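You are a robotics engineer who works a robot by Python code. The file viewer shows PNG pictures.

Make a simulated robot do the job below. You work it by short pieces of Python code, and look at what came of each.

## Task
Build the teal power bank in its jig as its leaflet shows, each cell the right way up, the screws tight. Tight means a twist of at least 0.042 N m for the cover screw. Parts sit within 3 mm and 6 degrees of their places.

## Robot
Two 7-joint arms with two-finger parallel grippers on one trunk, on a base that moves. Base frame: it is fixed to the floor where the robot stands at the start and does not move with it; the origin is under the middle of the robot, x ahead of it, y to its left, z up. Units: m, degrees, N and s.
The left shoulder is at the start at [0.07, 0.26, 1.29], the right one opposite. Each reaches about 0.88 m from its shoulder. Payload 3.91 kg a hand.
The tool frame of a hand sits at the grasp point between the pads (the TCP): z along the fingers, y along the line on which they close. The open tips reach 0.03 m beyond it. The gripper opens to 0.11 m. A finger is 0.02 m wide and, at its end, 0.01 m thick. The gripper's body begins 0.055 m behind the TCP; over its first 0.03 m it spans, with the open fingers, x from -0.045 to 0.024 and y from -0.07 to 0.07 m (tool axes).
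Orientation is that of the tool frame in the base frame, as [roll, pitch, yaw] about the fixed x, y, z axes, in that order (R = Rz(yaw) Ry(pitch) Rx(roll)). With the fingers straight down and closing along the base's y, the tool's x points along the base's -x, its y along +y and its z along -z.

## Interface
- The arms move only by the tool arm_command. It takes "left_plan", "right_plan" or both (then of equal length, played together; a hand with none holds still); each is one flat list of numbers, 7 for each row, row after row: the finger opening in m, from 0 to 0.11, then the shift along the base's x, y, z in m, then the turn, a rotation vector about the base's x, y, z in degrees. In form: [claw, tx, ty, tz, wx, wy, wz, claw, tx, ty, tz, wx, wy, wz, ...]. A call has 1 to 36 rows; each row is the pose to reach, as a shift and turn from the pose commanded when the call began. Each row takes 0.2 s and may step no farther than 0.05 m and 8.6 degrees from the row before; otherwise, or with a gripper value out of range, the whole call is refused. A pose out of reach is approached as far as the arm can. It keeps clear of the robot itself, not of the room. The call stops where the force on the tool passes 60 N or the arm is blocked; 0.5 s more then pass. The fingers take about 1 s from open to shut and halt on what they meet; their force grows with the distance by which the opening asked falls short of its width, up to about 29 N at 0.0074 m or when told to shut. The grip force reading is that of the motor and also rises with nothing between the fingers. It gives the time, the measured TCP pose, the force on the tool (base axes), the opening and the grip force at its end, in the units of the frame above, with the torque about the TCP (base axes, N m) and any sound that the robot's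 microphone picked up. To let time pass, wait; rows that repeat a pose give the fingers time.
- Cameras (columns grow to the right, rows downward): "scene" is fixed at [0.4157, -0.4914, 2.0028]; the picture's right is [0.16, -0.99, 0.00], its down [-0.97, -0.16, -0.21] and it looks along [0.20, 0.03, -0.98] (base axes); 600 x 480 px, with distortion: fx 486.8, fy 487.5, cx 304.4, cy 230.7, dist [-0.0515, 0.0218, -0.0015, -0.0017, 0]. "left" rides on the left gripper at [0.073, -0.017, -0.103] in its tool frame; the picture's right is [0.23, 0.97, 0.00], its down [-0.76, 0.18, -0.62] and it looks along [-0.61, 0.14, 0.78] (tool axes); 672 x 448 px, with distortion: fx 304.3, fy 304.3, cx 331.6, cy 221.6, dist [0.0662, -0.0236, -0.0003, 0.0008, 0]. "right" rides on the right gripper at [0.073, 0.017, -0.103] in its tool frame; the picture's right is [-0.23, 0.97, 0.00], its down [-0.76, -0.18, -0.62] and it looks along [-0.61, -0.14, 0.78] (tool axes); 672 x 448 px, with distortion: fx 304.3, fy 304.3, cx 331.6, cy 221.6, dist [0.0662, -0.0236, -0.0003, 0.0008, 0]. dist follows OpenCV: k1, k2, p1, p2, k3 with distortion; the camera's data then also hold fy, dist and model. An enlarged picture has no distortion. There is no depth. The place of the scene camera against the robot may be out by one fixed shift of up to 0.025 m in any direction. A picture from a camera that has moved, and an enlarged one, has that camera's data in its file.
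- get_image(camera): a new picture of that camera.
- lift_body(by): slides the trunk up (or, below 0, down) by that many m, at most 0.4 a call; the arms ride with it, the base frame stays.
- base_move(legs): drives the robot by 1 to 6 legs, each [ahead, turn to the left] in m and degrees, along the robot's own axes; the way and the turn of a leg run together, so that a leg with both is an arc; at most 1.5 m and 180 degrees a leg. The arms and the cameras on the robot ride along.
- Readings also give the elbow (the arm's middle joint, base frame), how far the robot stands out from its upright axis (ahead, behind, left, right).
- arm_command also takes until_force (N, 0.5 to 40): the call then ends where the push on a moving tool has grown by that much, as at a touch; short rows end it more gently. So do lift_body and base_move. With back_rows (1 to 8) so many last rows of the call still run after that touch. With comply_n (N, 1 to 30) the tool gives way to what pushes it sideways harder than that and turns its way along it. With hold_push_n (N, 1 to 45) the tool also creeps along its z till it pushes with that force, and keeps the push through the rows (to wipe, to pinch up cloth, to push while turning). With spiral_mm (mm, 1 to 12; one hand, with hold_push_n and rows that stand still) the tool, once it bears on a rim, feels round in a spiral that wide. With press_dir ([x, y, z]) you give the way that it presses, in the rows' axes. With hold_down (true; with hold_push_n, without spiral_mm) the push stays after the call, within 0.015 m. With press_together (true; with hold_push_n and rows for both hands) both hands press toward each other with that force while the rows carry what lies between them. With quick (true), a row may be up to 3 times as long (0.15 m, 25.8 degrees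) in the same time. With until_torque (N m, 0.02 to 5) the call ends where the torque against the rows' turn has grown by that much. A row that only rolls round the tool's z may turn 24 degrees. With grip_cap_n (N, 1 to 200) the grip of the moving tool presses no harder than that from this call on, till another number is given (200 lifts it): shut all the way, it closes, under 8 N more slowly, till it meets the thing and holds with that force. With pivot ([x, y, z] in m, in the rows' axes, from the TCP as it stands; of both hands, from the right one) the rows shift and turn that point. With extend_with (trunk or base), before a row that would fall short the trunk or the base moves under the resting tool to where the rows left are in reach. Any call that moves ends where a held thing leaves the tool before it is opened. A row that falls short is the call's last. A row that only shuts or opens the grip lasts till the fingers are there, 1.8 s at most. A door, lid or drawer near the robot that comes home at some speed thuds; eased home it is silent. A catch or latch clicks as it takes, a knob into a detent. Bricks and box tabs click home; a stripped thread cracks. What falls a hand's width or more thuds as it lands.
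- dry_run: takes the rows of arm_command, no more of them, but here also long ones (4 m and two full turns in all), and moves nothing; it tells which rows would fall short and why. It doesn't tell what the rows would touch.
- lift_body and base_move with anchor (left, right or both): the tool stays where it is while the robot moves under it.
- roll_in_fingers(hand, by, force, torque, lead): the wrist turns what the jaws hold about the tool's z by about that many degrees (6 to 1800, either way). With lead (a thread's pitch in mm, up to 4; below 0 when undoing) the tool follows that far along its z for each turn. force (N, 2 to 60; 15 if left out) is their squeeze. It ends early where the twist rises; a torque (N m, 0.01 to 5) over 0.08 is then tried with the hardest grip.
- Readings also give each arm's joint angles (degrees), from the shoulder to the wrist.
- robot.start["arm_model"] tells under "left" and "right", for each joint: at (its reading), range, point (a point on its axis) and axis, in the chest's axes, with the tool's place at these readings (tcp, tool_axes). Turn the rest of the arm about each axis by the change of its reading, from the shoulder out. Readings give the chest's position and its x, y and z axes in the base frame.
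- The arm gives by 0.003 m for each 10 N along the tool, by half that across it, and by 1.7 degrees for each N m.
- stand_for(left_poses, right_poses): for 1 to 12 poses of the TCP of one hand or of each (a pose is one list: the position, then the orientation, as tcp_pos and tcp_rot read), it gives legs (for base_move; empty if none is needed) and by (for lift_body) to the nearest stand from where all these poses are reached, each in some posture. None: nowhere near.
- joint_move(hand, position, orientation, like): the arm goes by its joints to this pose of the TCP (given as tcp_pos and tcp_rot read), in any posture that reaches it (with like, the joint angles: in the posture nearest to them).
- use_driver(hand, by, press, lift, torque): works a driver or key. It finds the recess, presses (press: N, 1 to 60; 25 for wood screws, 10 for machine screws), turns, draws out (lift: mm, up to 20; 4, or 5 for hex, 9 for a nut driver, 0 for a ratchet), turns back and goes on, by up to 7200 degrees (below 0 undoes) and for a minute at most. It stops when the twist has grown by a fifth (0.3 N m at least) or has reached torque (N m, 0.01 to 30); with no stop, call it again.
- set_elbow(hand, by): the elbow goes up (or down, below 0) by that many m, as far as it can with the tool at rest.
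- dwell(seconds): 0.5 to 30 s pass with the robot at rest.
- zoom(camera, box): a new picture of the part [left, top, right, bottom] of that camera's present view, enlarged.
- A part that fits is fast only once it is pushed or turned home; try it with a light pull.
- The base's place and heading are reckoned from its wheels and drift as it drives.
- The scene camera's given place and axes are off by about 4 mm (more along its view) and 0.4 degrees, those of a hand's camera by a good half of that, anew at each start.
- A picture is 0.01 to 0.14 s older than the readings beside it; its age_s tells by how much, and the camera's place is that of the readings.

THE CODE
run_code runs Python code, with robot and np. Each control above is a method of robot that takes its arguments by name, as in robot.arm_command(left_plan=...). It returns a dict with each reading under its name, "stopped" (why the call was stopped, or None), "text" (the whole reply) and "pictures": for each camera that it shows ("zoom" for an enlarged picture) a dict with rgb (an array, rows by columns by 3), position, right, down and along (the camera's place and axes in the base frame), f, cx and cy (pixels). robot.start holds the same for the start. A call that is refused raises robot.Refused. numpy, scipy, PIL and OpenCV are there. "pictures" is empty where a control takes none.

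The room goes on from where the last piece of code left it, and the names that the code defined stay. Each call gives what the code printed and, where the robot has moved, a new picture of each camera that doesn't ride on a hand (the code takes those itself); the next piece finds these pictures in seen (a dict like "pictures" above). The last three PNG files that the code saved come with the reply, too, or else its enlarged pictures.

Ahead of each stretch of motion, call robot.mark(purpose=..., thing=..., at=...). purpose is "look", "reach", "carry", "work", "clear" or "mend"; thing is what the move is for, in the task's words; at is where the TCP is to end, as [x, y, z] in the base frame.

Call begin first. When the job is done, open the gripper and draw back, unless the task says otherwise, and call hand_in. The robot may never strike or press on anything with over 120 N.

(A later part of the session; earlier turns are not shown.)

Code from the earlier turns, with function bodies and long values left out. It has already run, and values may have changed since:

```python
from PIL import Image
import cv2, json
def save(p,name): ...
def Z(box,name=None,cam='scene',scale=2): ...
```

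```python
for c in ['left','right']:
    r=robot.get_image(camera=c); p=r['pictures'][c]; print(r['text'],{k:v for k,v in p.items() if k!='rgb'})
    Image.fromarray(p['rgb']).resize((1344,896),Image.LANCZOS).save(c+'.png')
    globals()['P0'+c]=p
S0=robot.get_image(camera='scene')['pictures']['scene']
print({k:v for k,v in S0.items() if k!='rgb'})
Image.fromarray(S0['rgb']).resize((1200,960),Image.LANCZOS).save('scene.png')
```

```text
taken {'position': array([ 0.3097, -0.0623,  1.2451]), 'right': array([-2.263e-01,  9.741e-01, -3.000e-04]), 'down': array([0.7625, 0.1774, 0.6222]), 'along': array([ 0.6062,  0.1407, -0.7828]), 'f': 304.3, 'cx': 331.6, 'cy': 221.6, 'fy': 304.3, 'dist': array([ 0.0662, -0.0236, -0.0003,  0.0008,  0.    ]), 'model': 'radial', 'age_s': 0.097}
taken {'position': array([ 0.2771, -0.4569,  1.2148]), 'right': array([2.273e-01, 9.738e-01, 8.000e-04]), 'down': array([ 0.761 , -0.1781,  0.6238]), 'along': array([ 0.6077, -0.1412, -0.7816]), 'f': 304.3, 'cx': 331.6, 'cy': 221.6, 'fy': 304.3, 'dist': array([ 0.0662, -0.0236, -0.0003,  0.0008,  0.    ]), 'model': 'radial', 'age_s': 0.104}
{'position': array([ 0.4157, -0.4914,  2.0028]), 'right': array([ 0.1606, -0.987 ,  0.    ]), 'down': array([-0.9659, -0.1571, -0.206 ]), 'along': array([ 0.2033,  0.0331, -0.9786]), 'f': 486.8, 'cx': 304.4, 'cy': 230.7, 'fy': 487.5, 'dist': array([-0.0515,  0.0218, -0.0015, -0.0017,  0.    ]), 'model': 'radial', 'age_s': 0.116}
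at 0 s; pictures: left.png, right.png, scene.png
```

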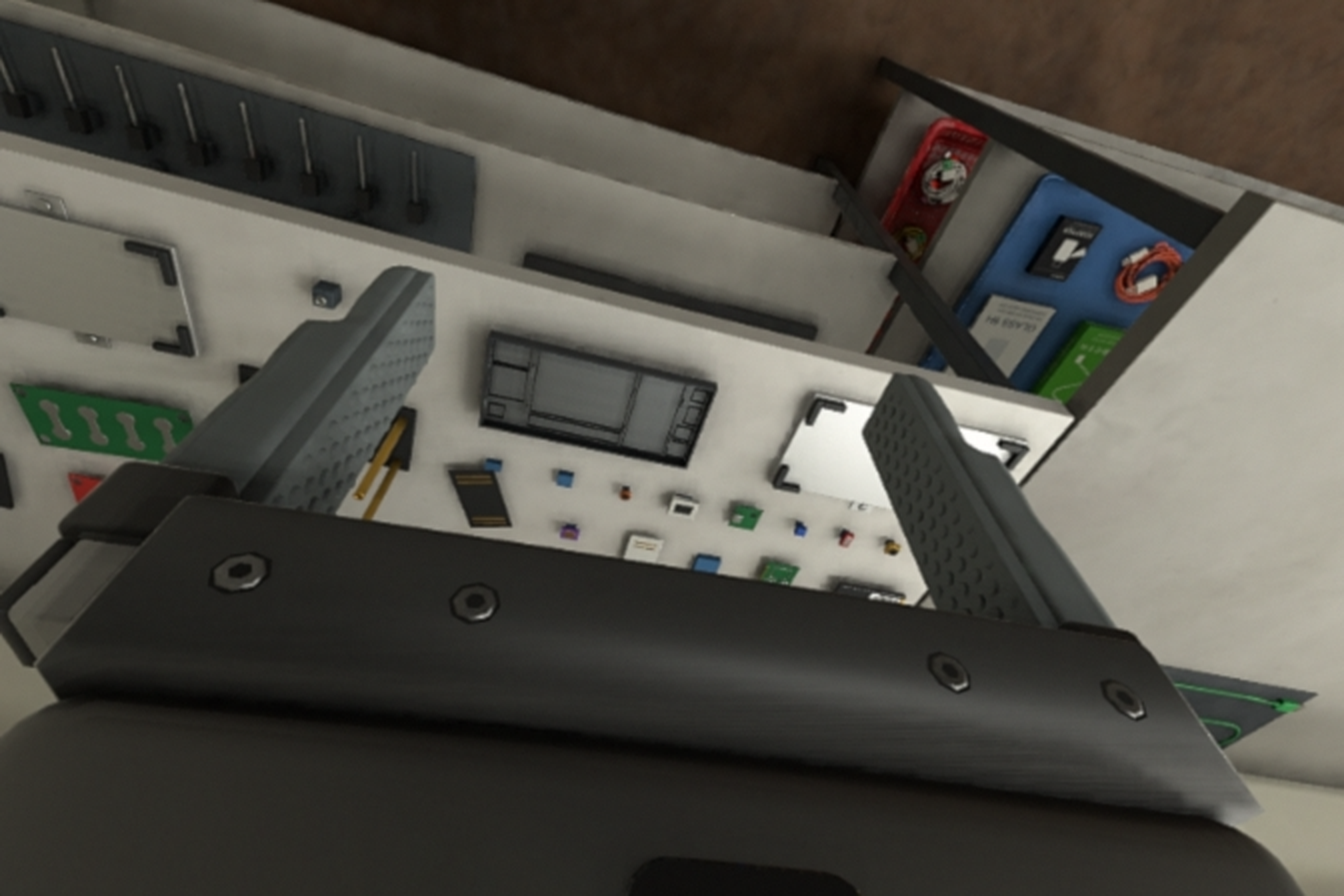

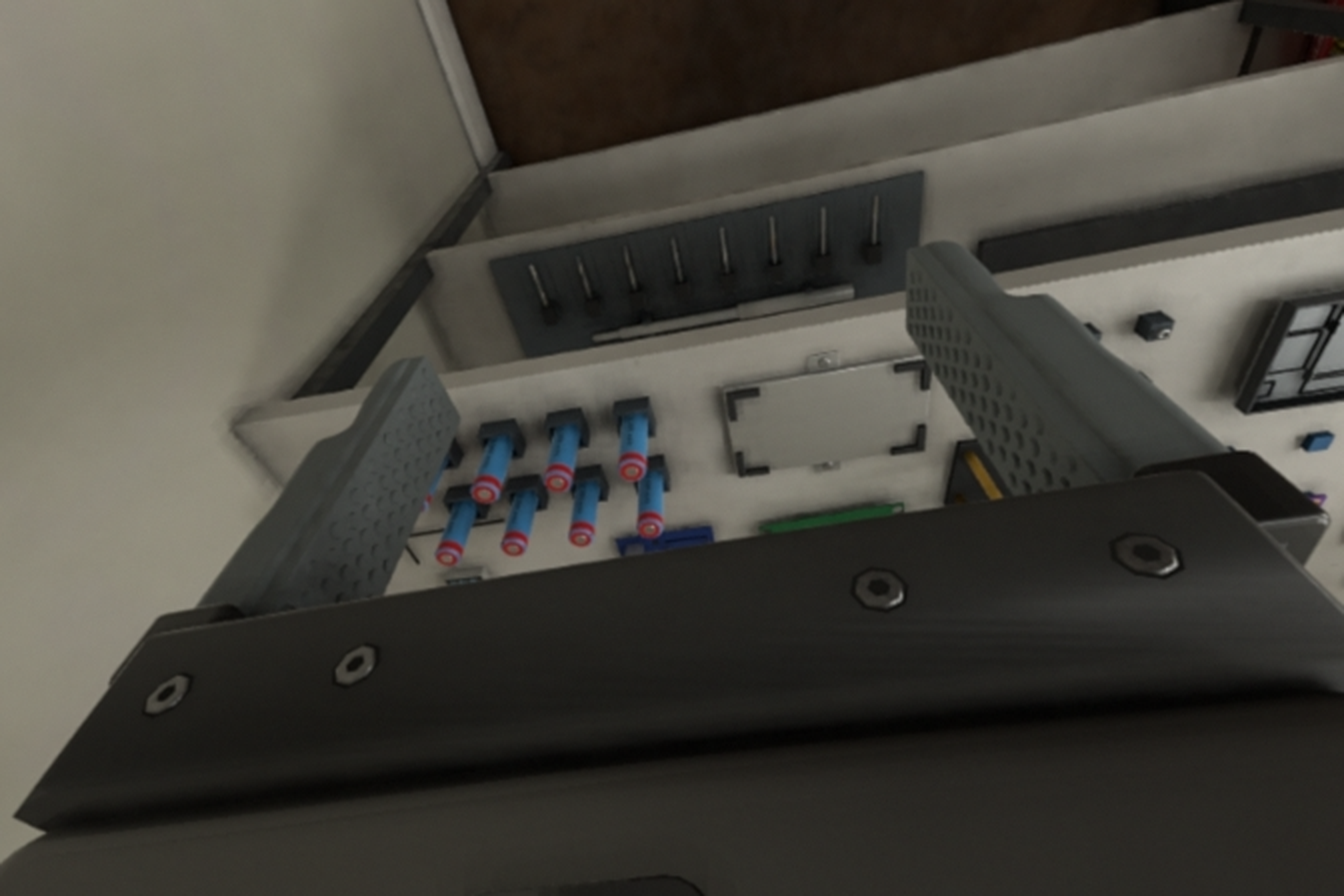

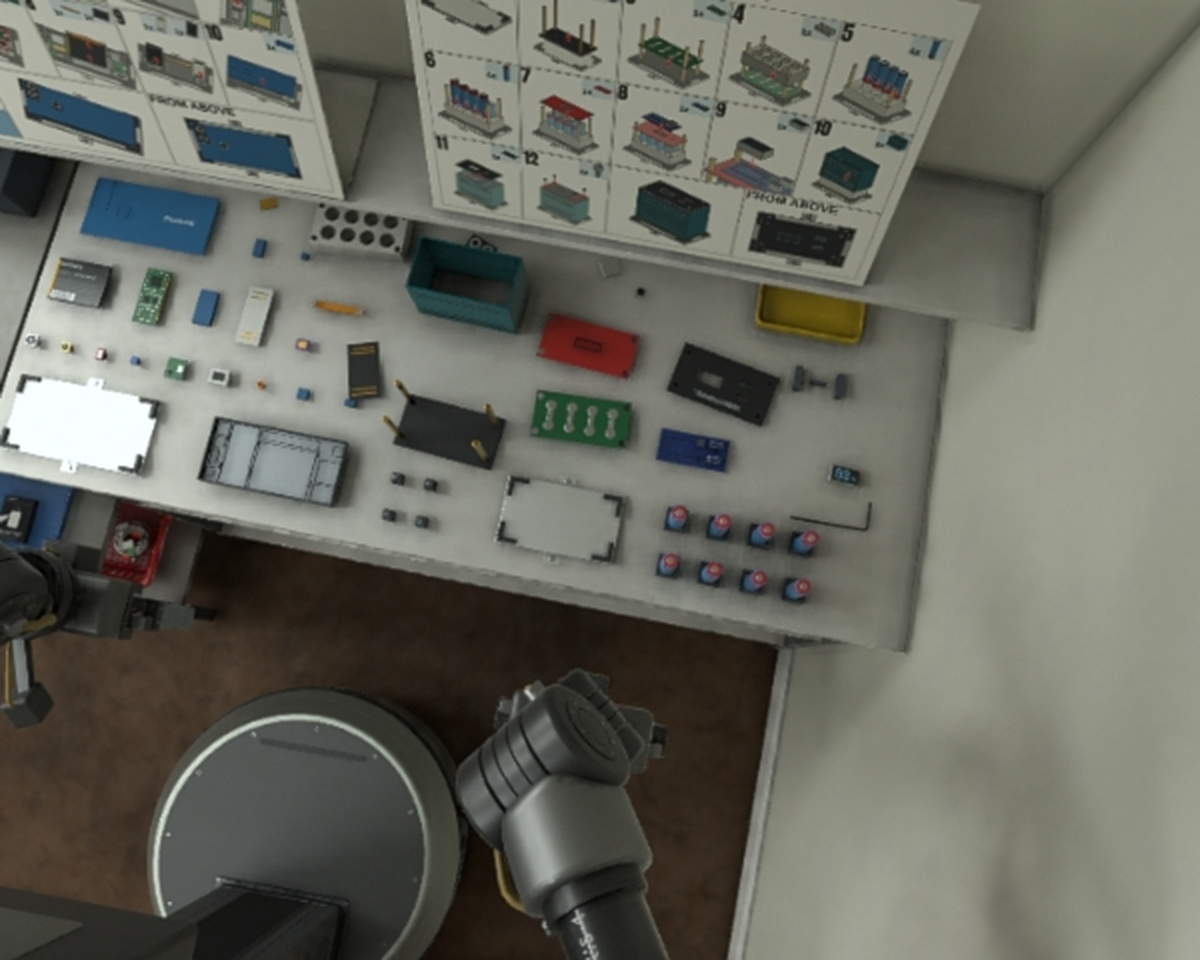

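```python
from scipy.spatial.transform import Rotation as Rot
from scipy.optimize import least_squares
def ray(p,u,v):
    if 'dist' in p and p['dist'] is not None:
        K=np.array([[p['f'],0,p['cx']],[0,p.get('fy',p['f']),p['cy']],[0,0,1.]])
        x,y=cv2.undistortPoints(np.array([[[u,v]]],float),K,np.array(p['dist'],float))[0,0]
    else:
        x,y=(u-p['cx'])/p['f'],(v-p['cy'])/p['f']
    d=x*np.array(p['right'])+y*np.array(p['down'])+np.array(p['along'])
    return np.array(p['position'],float),d/np.linalg.norm(d)
def proj(p,X):
    X=np.atleast_2d(np.array(X,float))-np.array(p['position'])
    c=np.stack([X@p['right'],X@p['down'],X@p['along']],1)
    if 'dist' in p and p['dist'] is not None:
        K=np.array([[p['f'],0,p['cx']],[0,p.get('fy',p['f']),p['cy']],[0,0,1.]])
        return cv2.projectPoints(c,np.zeros(3),np.zeros(3),K,np.array(p['dist'],float))[0][:,0]
    return np.stack([c[:,0]/c[:,2]*p['f']+p['cx'],c[:,1]/c[:,2]*p['f']+p['cy']],1)
def onz(p,u,v,z):
    o,d=ray(p,u,v); return o+d*(z-o[2])/d[2]
def tri(rays):
    A=np.zeros((3,3));b=np.zeros(3)
    for o,d in rays:
        M=np.eye(3)-np.outer(d,d);A+=M;b+=M@o
    X=np.linalg.solve(A,b)
    return X,[float(np.linalg.norm(np.cross(X-o,d))) for o,d in rays]
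def h(u,s=2): return (u+0.5)/s-0.5
np.set_printoptions(precision=4,suppress=True,linewidth=160)
ZR1=Z([350,165,480,251],'a.png','right')
ZL1=Z([0,85,130,171+20],'b.png','left')
ZS1=Z([240,190,350,300],'c.png')
print(ZR1['rgb'].shape,ZL1['rgb'].shape)
```

```text
(448, 672, 3) (448, 672, 3)
at 0 s; pictures: a.png, b.png, c.png
```

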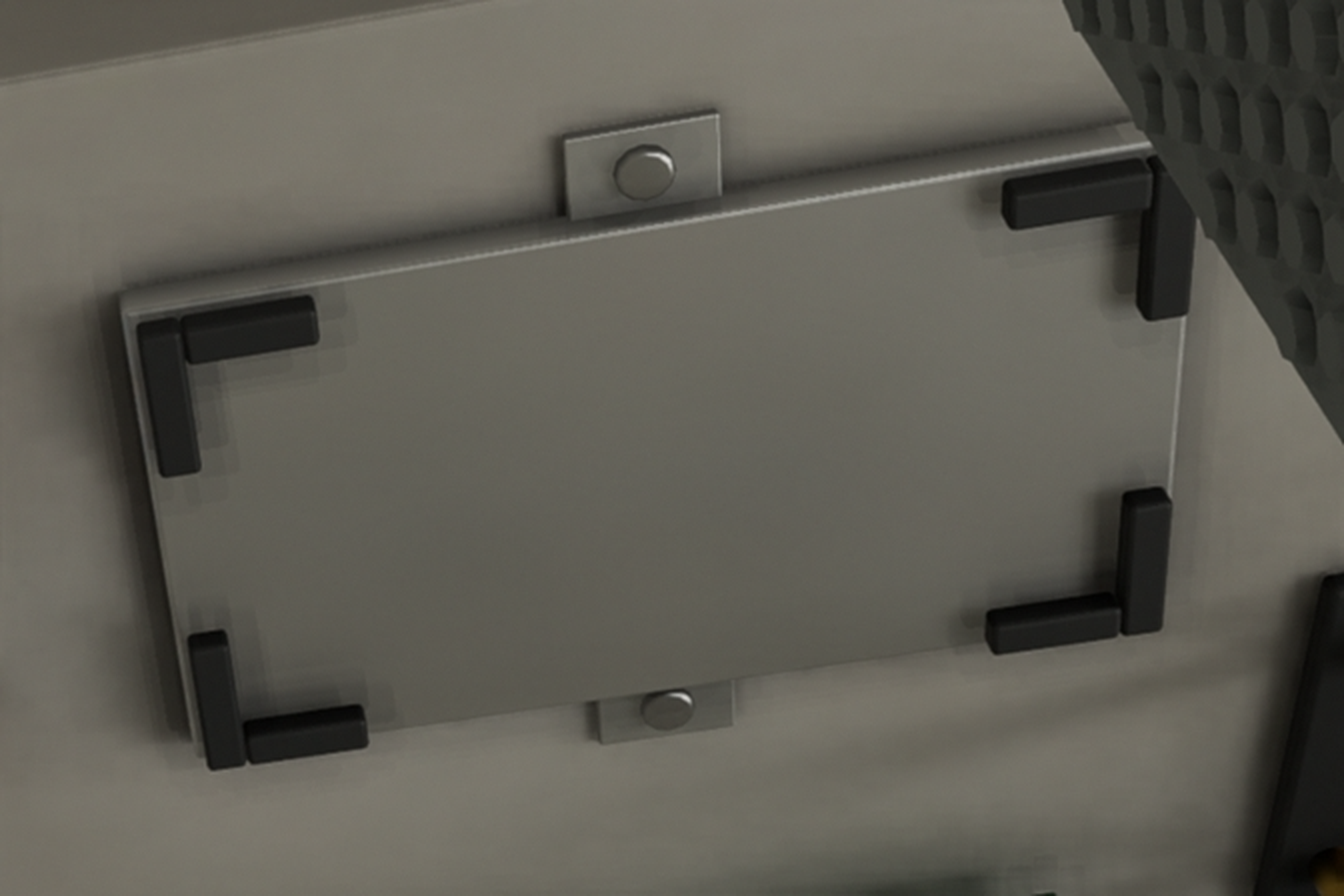

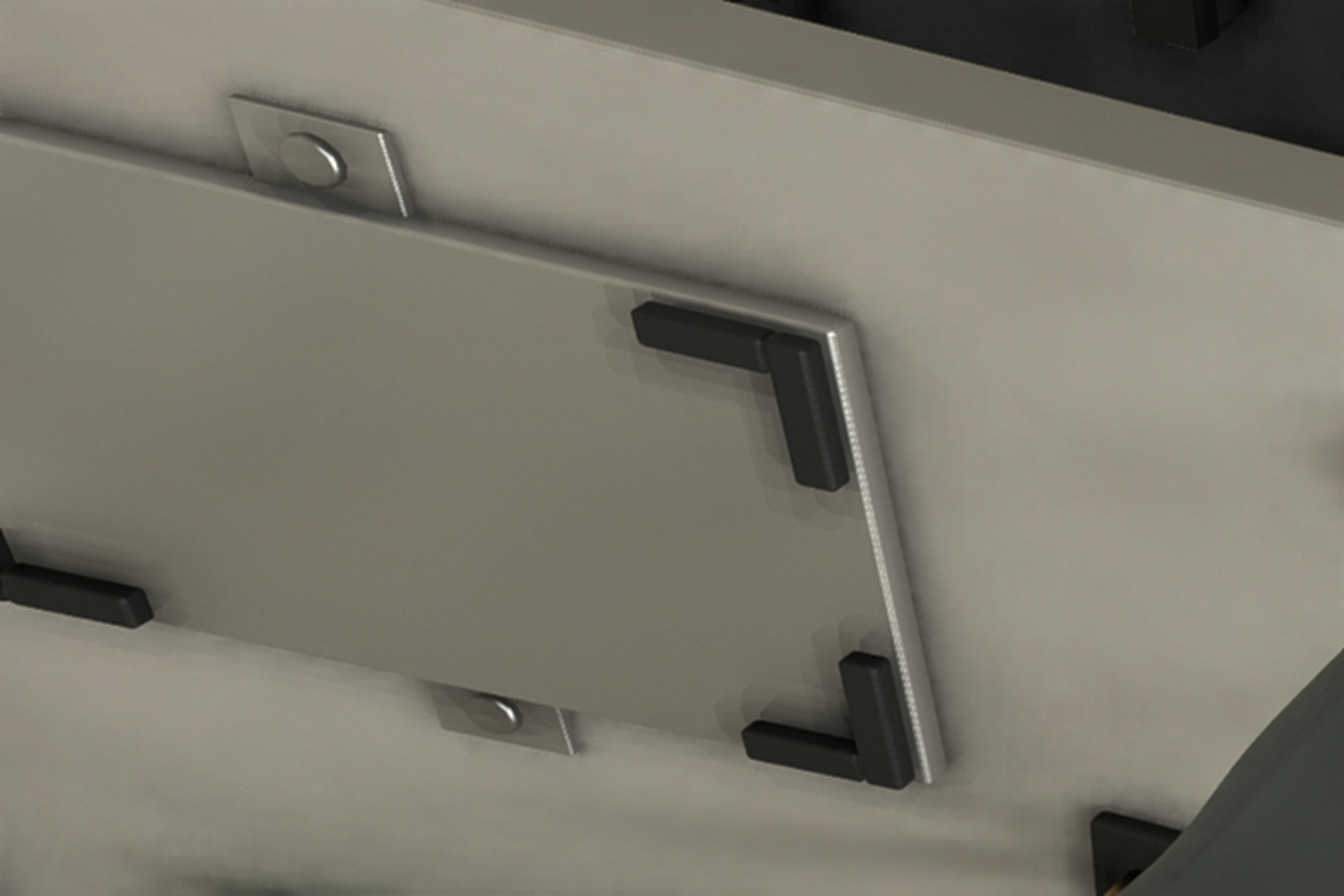

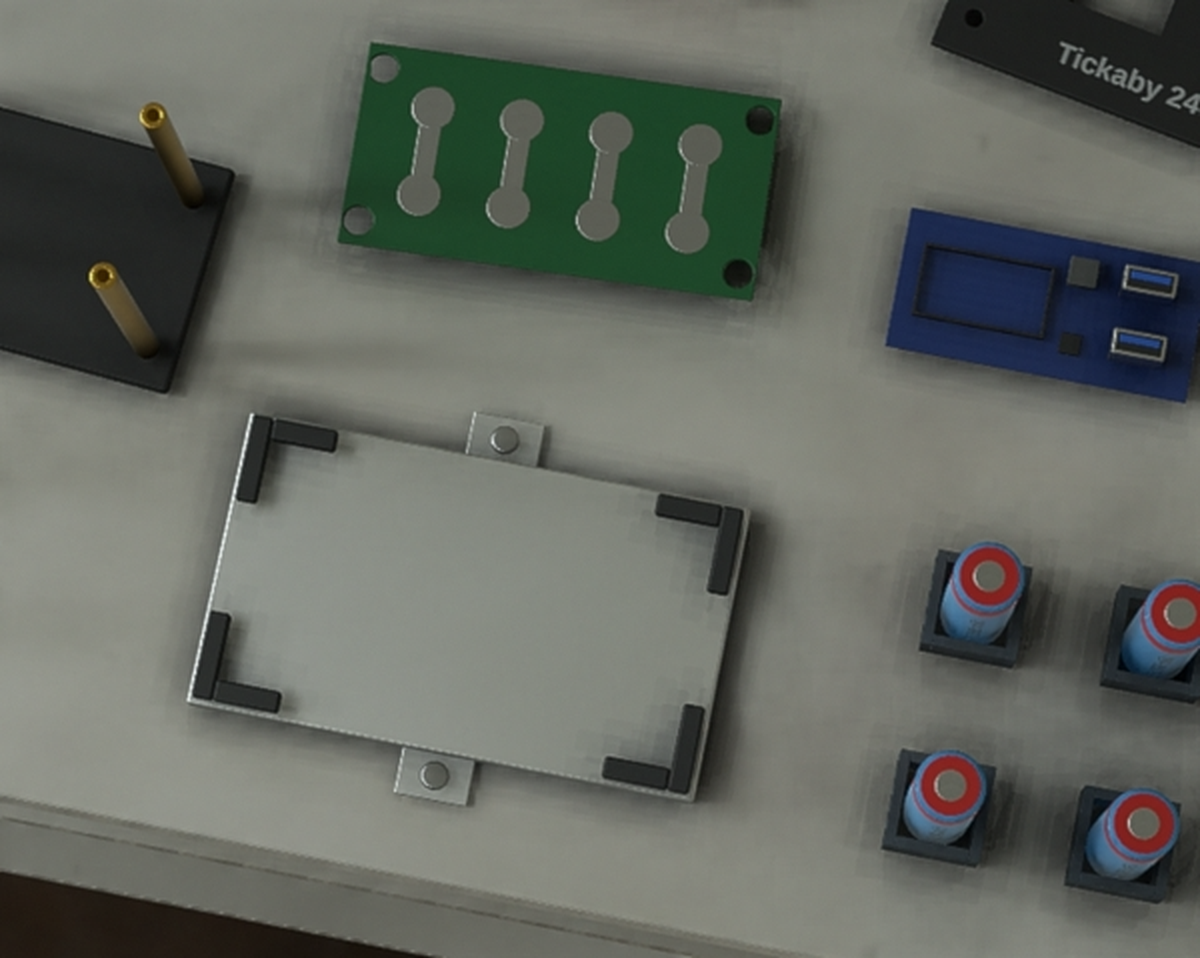

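```python
def R2(p,u,v): return ray(p,h(u),h(v))
def O2(p,u,v,z): return onz(p,h(u),h(v),z)
for nm,r,l,s in [('near',(643,175),(309,161),(433,775)),('far',(666,711),(491,716),(504,438))]:
    X,e=tri([R2(ZR1,*r),R2(ZL1,*l)]); print(nm,X,e, O2(ZS1,*s,X[2]))
    print(tri([R2(ZR1,*r),R2(ZS1,*s)]),tri([R2(ZL1,*l),R2(ZS1,*s)]))
```

```text
near [ 0.5167 -0.3999  0.8537] [0.001700453595594523, 0.0017004535955945776] [ 0.5282 -0.4045  0.8537]
(array([ 0.53  , -0.3995,  0.8309]), [0.0032878565985672093, 0.0032878565985672344]) (array([ 0.5256, -0.4055,  0.847 ]), [0.003573481043875235, 0.003573481043875069])
far [ 0.611  -0.403   0.8544] [0.001483843282954758, 0.0014838432829549194] [ 0.623  -0.4078  0.8544]
(array([ 0.626 , -0.4034,  0.8361]), [0.0031332529021646993, 0.003133252902164784]) (array([ 0.6215, -0.4091,  0.8474]), [0.003233771543240464, 0.0032337715432402977])
at 0 s; pictures: none, as the robot has not moved
```

```python
SOFF=np.array([-0.0118,0.0047,0])
def SC(p):
    q=dict(p); q['position']=np.array([0.4157,-0.4914,2.0028])+SOFF; return q
S=SC(S0)
for nm,uv in dict(bench_fr=(908,652),bench_r2=(947,320),bench_fl=(0,478),bench_f2=(400,555),benchseam=(78,165),benchseam2=(0,385),
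   jig=(560,518),base=(448,431),green=(581,419),red=(588,345),blue=(693,451),cover=(723,384),rest=(819,382),disp=(845,476),key=(830,523),shell_bl=(418,312),shell_br=(517,332),holder_br=(403,261),holder_bl=(314,250),
   scr1=(398,479),scr4=(422,521),cell1=(676,518),cell8=(795,590),tray=(810,335)).items():
    print(nm,O2(S,*uv,0.85))
for nm,uv in dict(shelf_fr_low=(1032,330),shelf_back=(1043,195)).items():
    for z in [0.95,1.0,1.05,1.1,1.15]:
        print(nm,z,O2(S,*uv,z))
Z([440,80,560,176],'a.png');Z([380,165,440,213],'b.png');Z([130,20,250,116],'c.png')
```

```text
bench_fr [ 0.4751 -0.8298  0.85  ]
bench_r2 [ 0.8912 -0.8381  0.85  ]
bench_fl [0.5032 0.2843 0.85  ]
bench_f2 [ 0.4919 -0.2204  0.85  ]
benchseam [0.9233 0.3036 0.85  ]
benchseam2 [0.6173 0.3184 0.85  ]
jig [ 0.5663 -0.4005  0.85  ]
base [ 0.6497 -0.2475  0.85  ]
green [ 0.6906 -0.405   0.85  ]
red [ 0.7853 -0.3979  0.85  ]
blue [ 0.673  -0.5458  0.85  ]
cover [ 0.7625 -0.5703  0.85  ]
rest [ 0.7843 -0.6873  0.85  ]
disp [ 0.6719 -0.7323  0.85  ]
key [ 0.612  -0.7209  0.85  ]
shell_bl [ 0.794  -0.1805  0.85  ]
shell_br [ 0.7879 -0.3078  0.85  ]
holder_br [ 0.858  -0.1478  0.85  ]
holder_bl [ 0.8548 -0.0323  0.85  ]
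scr1 [ 0.5815 -0.1994  0.85  ]
scr4 [ 0.5361 -0.2382  0.85  ]
cell1 [ 0.5886 -0.5375  0.85  ]
cell8 [ 0.5261 -0.6892  0.85  ]
tray [ 0.8431 -0.6692  0.85  ]
shelf_fr_low 0.95 [ 0.8532 -0.9066  0.95  ]
shelf_fr_low 1.0 [ 0.8319 -0.8867  1.    ]
shelf_fr_low 1.05 [ 0.8106 -0.8667  1.05  ]
shelf_fr_low 1.1 [ 0.7892 -0.8468  1.1   ]
shelf_fr_low 1.15 [ 0.7679 -0.8268  1.15  ]
shelf_back 0.95 [ 1.0248 -0.9089  0.95  ]
shelf_back 1.0 [ 0.9953 -0.8888  1.    ]
shelf_back 1.05 [ 0.9658 -0.8688  1.05  ]
shelf_back 1.1 [ 0.9364 -0.8487  1.1   ]
shelf_back 1.15 [ 0.9069 -0.8287  1.15  ]
at 0 s; pictures: a.png, b.png, c.png
```

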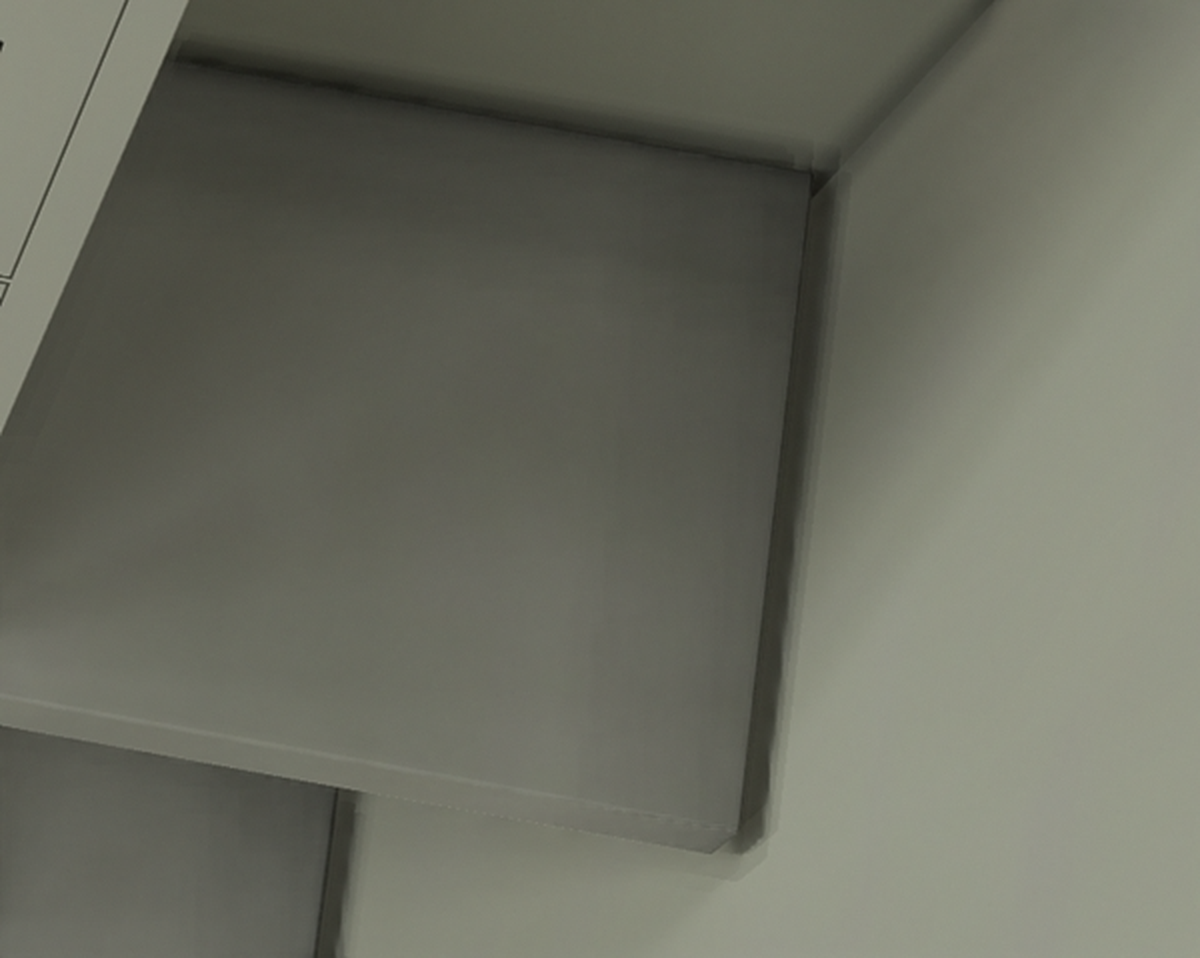

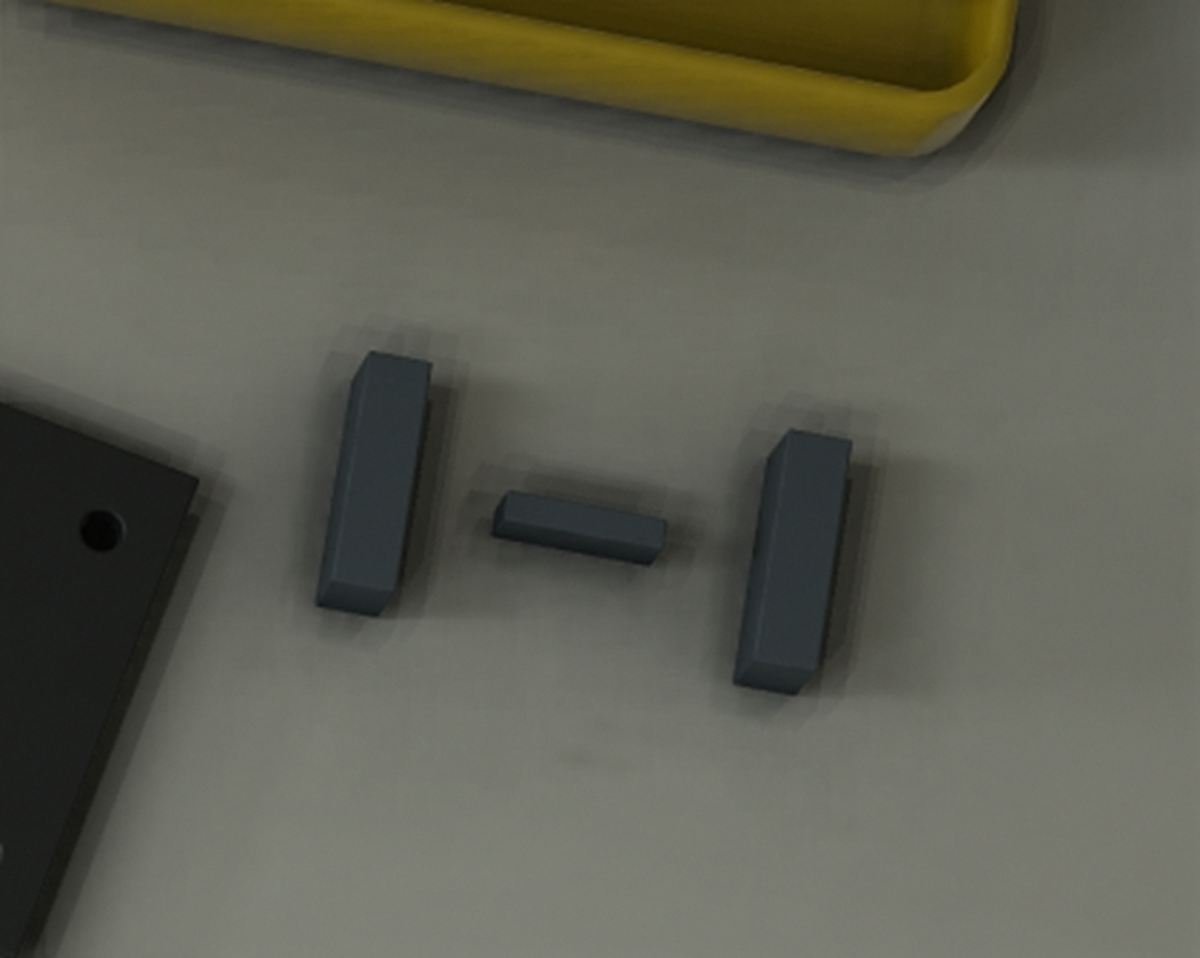

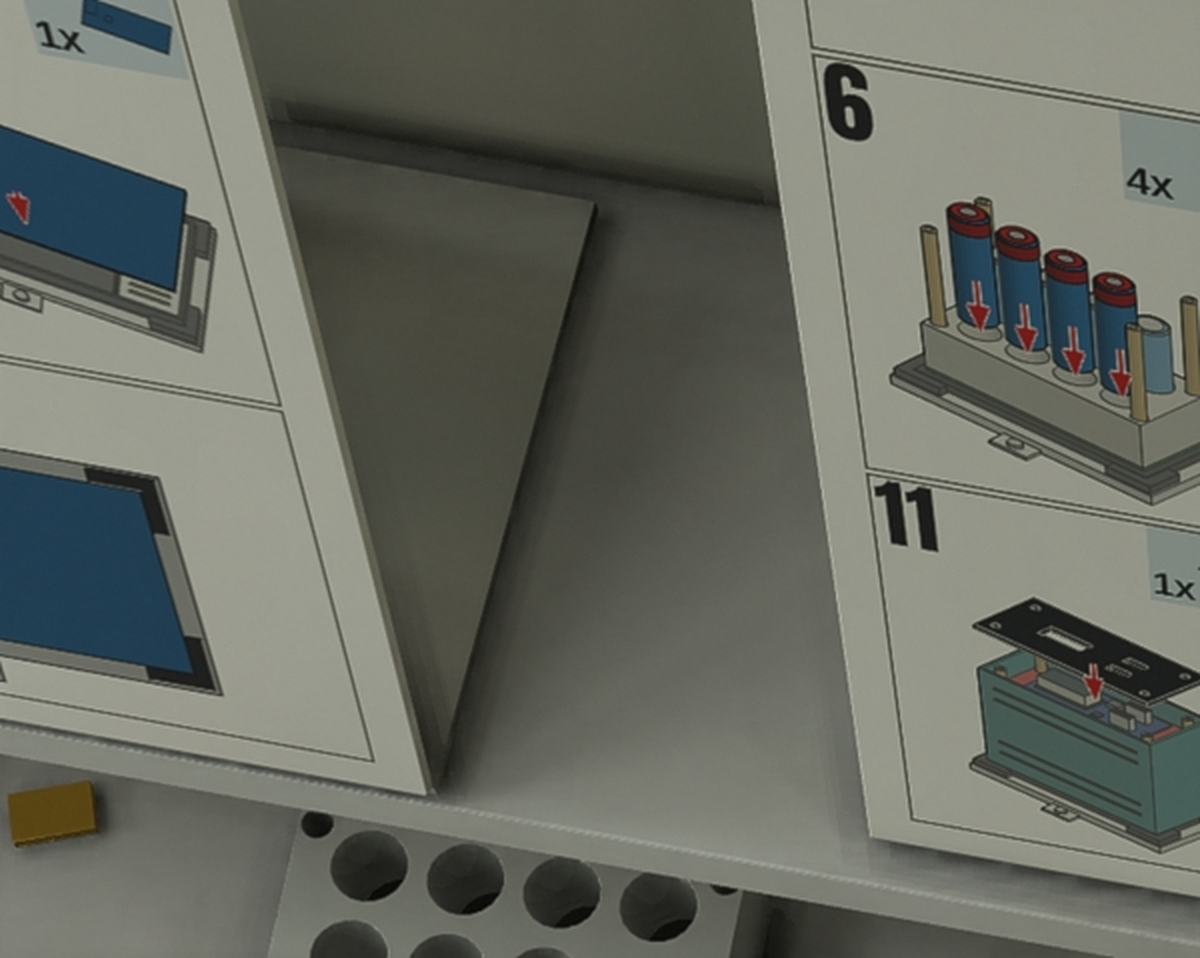

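```python
ZS={}
for nm,(cx,cy) in dict(jig=(280,259),base=(222,212),green=(290,209),red=(294,172),blue=(346,225),cover=(361,192),disp=(420,245),shell=(234,142),holder=(182,118),scr=(205,250),cells=(368,277)).items():
    ZS[nm]=SC(Z([cx-50,cy-40,cx+50,cy+40]))
def show(p,name,scale=2,pts=None,crop=None):
    im=Image.fromarray(p['rgb']); 
    if crop is None: crop=(0,0,im.width,im.height)
    im=im.crop(crop); im=im.resize((int(im.width*scale),int(im.height*scale)),Image.BICUBIC)
    a=np.array(im)
    if pts is not None:
        for u,v in pts:
            if np.isfinite(u) and abs(u)<1e4 and abs(v)<1e4:
                cv2.circle(a,(int(round(((u-crop[0]+.5)*scale-.5)*8)),int(round(((v-crop[1]+.5)*scale-.5)*8))),10,(255,0,255),-1,cv2.LINE_AA,3)
    Image.fromarray(a).save(name)
show(ZS['base'],'a.png');show(ZS['green'],'b.png');show(ZS['holder'],'c.png')
```

```text
at 0 s; pictures: a.png, b.png, c.png
```

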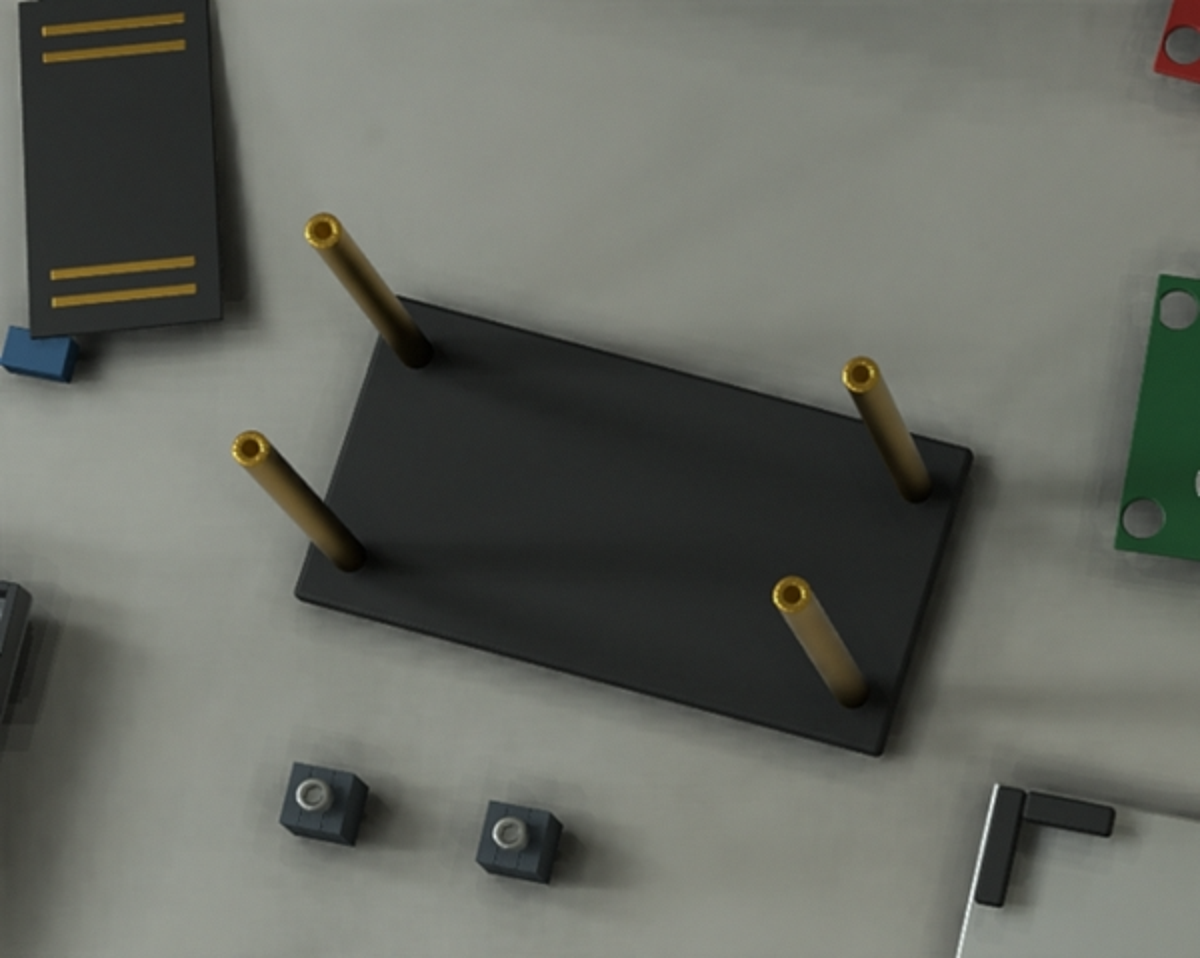

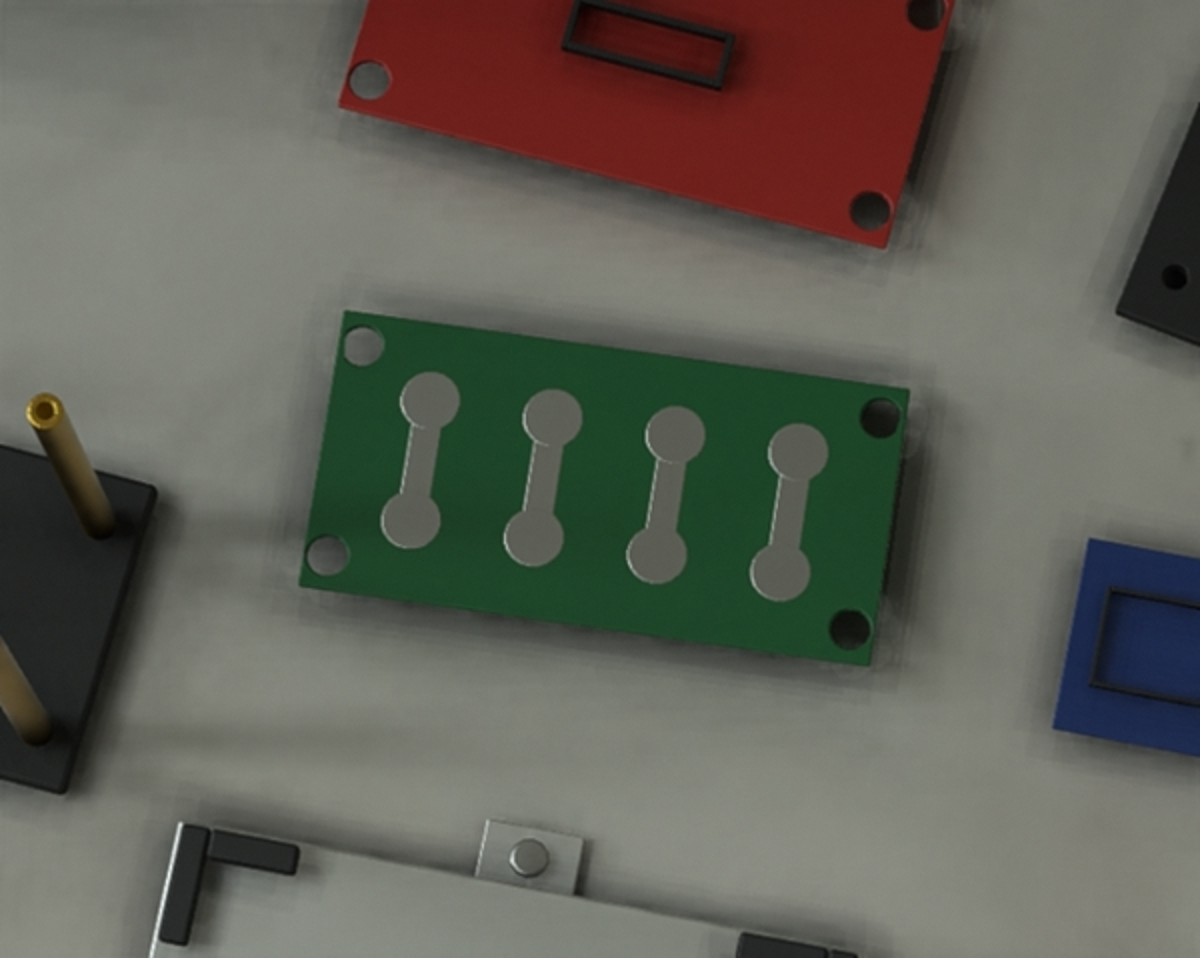

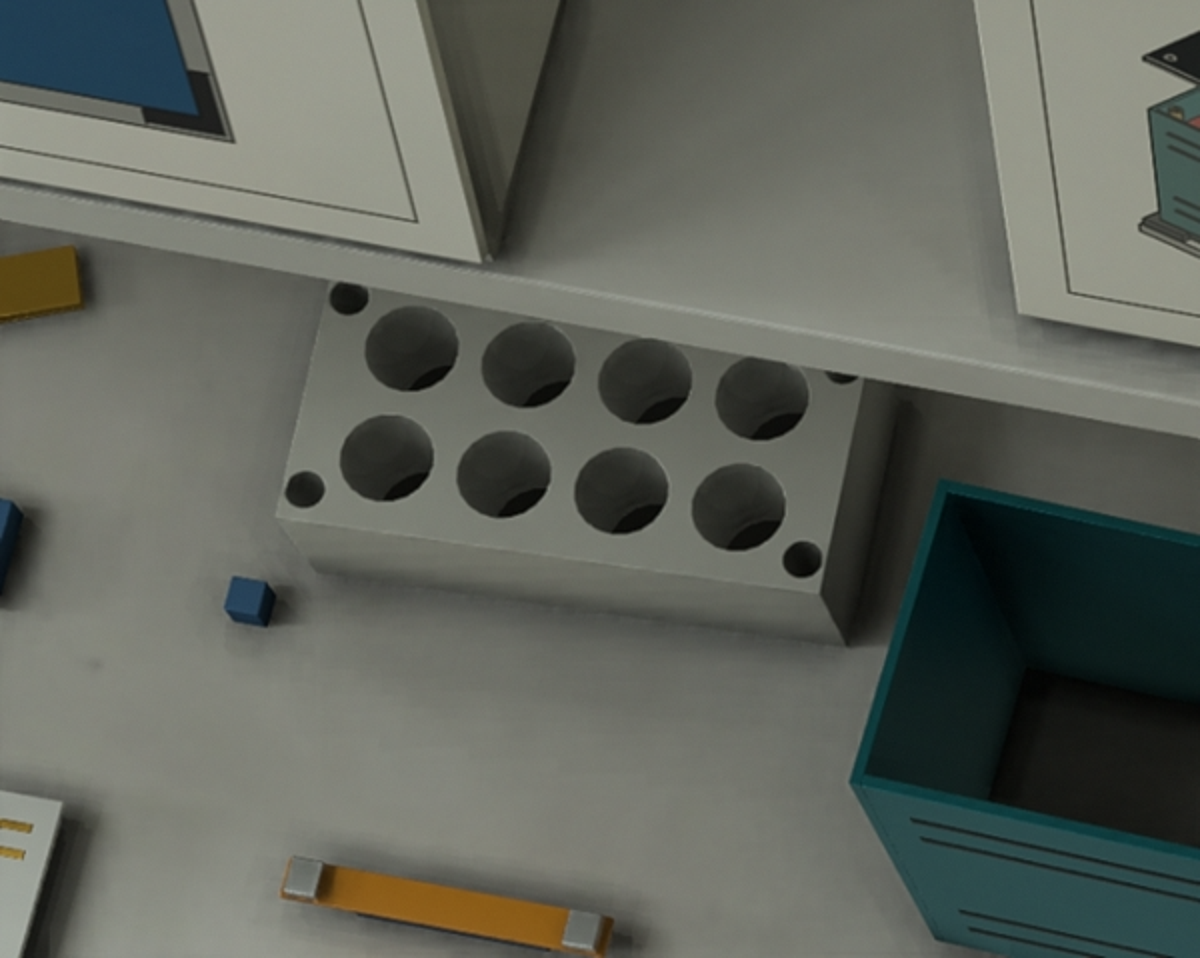

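```python
def rect(p,pts,z,nm=''):
    X=np.array([O2(p,*q,z) for q in pts]) # order FL, FR, NR, NL
    L=(np.linalg.norm(X[0]-X[1])+np.linalg.norm(X[3]-X[2]))/2; W=(np.linalg.norm(X[0]-X[3])+np.linalg.norm(X[1]-X[2]))/2
    d=(X[0]-X[1])+(X[3]-X[2]); yaw=np.degrees(np.arctan2(-d[0],d[1]))
    print(nm,'c',X.mean(0),'L %.4f W %.4f yaw %.2f'%(L,W,yaw)); return X
p=ZS['base']
rect(p,[(396,294),(974,450),(881,754),(294,597)],0.853,'plate')
for z in [0.93,0.935,0.94,0.945]: rect(p,[(322,230),(860,375),(791,595),(249,448)],z,'posts')
rect(p,[(416,350),(914,484),(850,690),(348,553)],0.853,'postfoot')
p=ZS['green']
for z in [0.852,0.86,0.865]:
    rect(p,[(345,310),(909,390),(870,665),(299,585)],z,'green');rect(p,[(364,345),(880,418),(849,629),(328,555)],z,'gholes')
rect(p,[(430,401),(798,453),(780,572),(410,520)],0.86,'pads')
print(O2(p,343,345,.86)-O2(p,385,345,.86))
p=ZS['holder']
for z in [0.875,0.88,0.885]: print(z,O2(p,276,517,z),O2(p,821,594,z))
print(O2(p,317,571,.85),O2(p,847,645,.85))
rect(p,[(412,348),(762,397),(738,506),(387,457)],0.88,'holes')
print(O2(p,340,457,.88)-O2(p,434,457,.88), O2(p,285,489,.88),O2(p,325,489,.88),O2(p,802,559,.88),O2(p,349,297,.88))
show(ZS['shell'],'a.png');show(ZS['red'],'b.png');show(ZS['cover'],'c.png')
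```

```text
plate c [ 0.6486 -0.251   0.853 ] L 0.1239 W 0.0659 yaw -6.07
posts c [ 0.6511 -0.2473  0.93  ] L 0.1078 W 0.0447 yaw -6.21
posts c [ 0.65   -0.2485  0.935 ] L 0.1073 W 0.0445 yaw -6.21
posts c [ 0.6488 -0.2496  0.94  ] L 0.1068 W 0.0443 yaw -6.21
posts c [ 0.6477 -0.2507  0.945 ] L 0.1063 W 0.0441 yaw -6.21
postfoot c [ 0.6493 -0.25    0.853 ] L 0.1065 W 0.0444 yaw -6.20
green c [ 0.6893 -0.4057  0.852 ] L 0.1168 W 0.0583 yaw 0.98
gholes c [ 0.6894 -0.4056  0.852 ] L 0.1068 W 0.0447 yaw 0.93
green c [ 0.6873 -0.4063  0.86  ] L 0.1160 W 0.0579 yaw 0.98
gholes c [ 0.6874 -0.4062  0.86  ] L 0.1060 W 0.0444 yaw 0.93
green c [ 0.6861 -0.4067  0.865 ] L 0.1155 W 0.0577 yaw 0.98
gholes c [ 0.6862 -0.4065  0.865 ] L 0.1056 W 0.0442 yaw 0.93
pads c [ 0.6874 -0.4061  0.86  ] L 0.0754 W 0.0251 yaw 0.98
[-0.0014  0.0084  0.    ]
0.875 [ 0.8538 -0.0346  0.875 ] [ 0.8552 -0.1511  0.875 ]
0.88 [ 0.8518 -0.0366  0.88  ] [ 0.8532 -0.1526  0.88  ]
0.885 [ 0.8498 -0.0386  0.885 ] [ 0.8512 -0.1541  0.885 ]
[ 0.853 -0.036  0.85 ] [ 0.8547 -0.1515  0.85  ]
holes c [ 0.8816 -0.0939  0.88  ] L 0.0750 W 0.0249 yaw 0.75
[-0.0032  0.0194  0.    ] [ 0.8582 -0.0371  0.88  ] [ 0.8596 -0.0453  0.88  ] [ 0.8602 -0.1471  0.88  ] [ 0.9029 -0.0407  0.88  ]
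at 0 s; pictures: a.png, b.png, c.png
```

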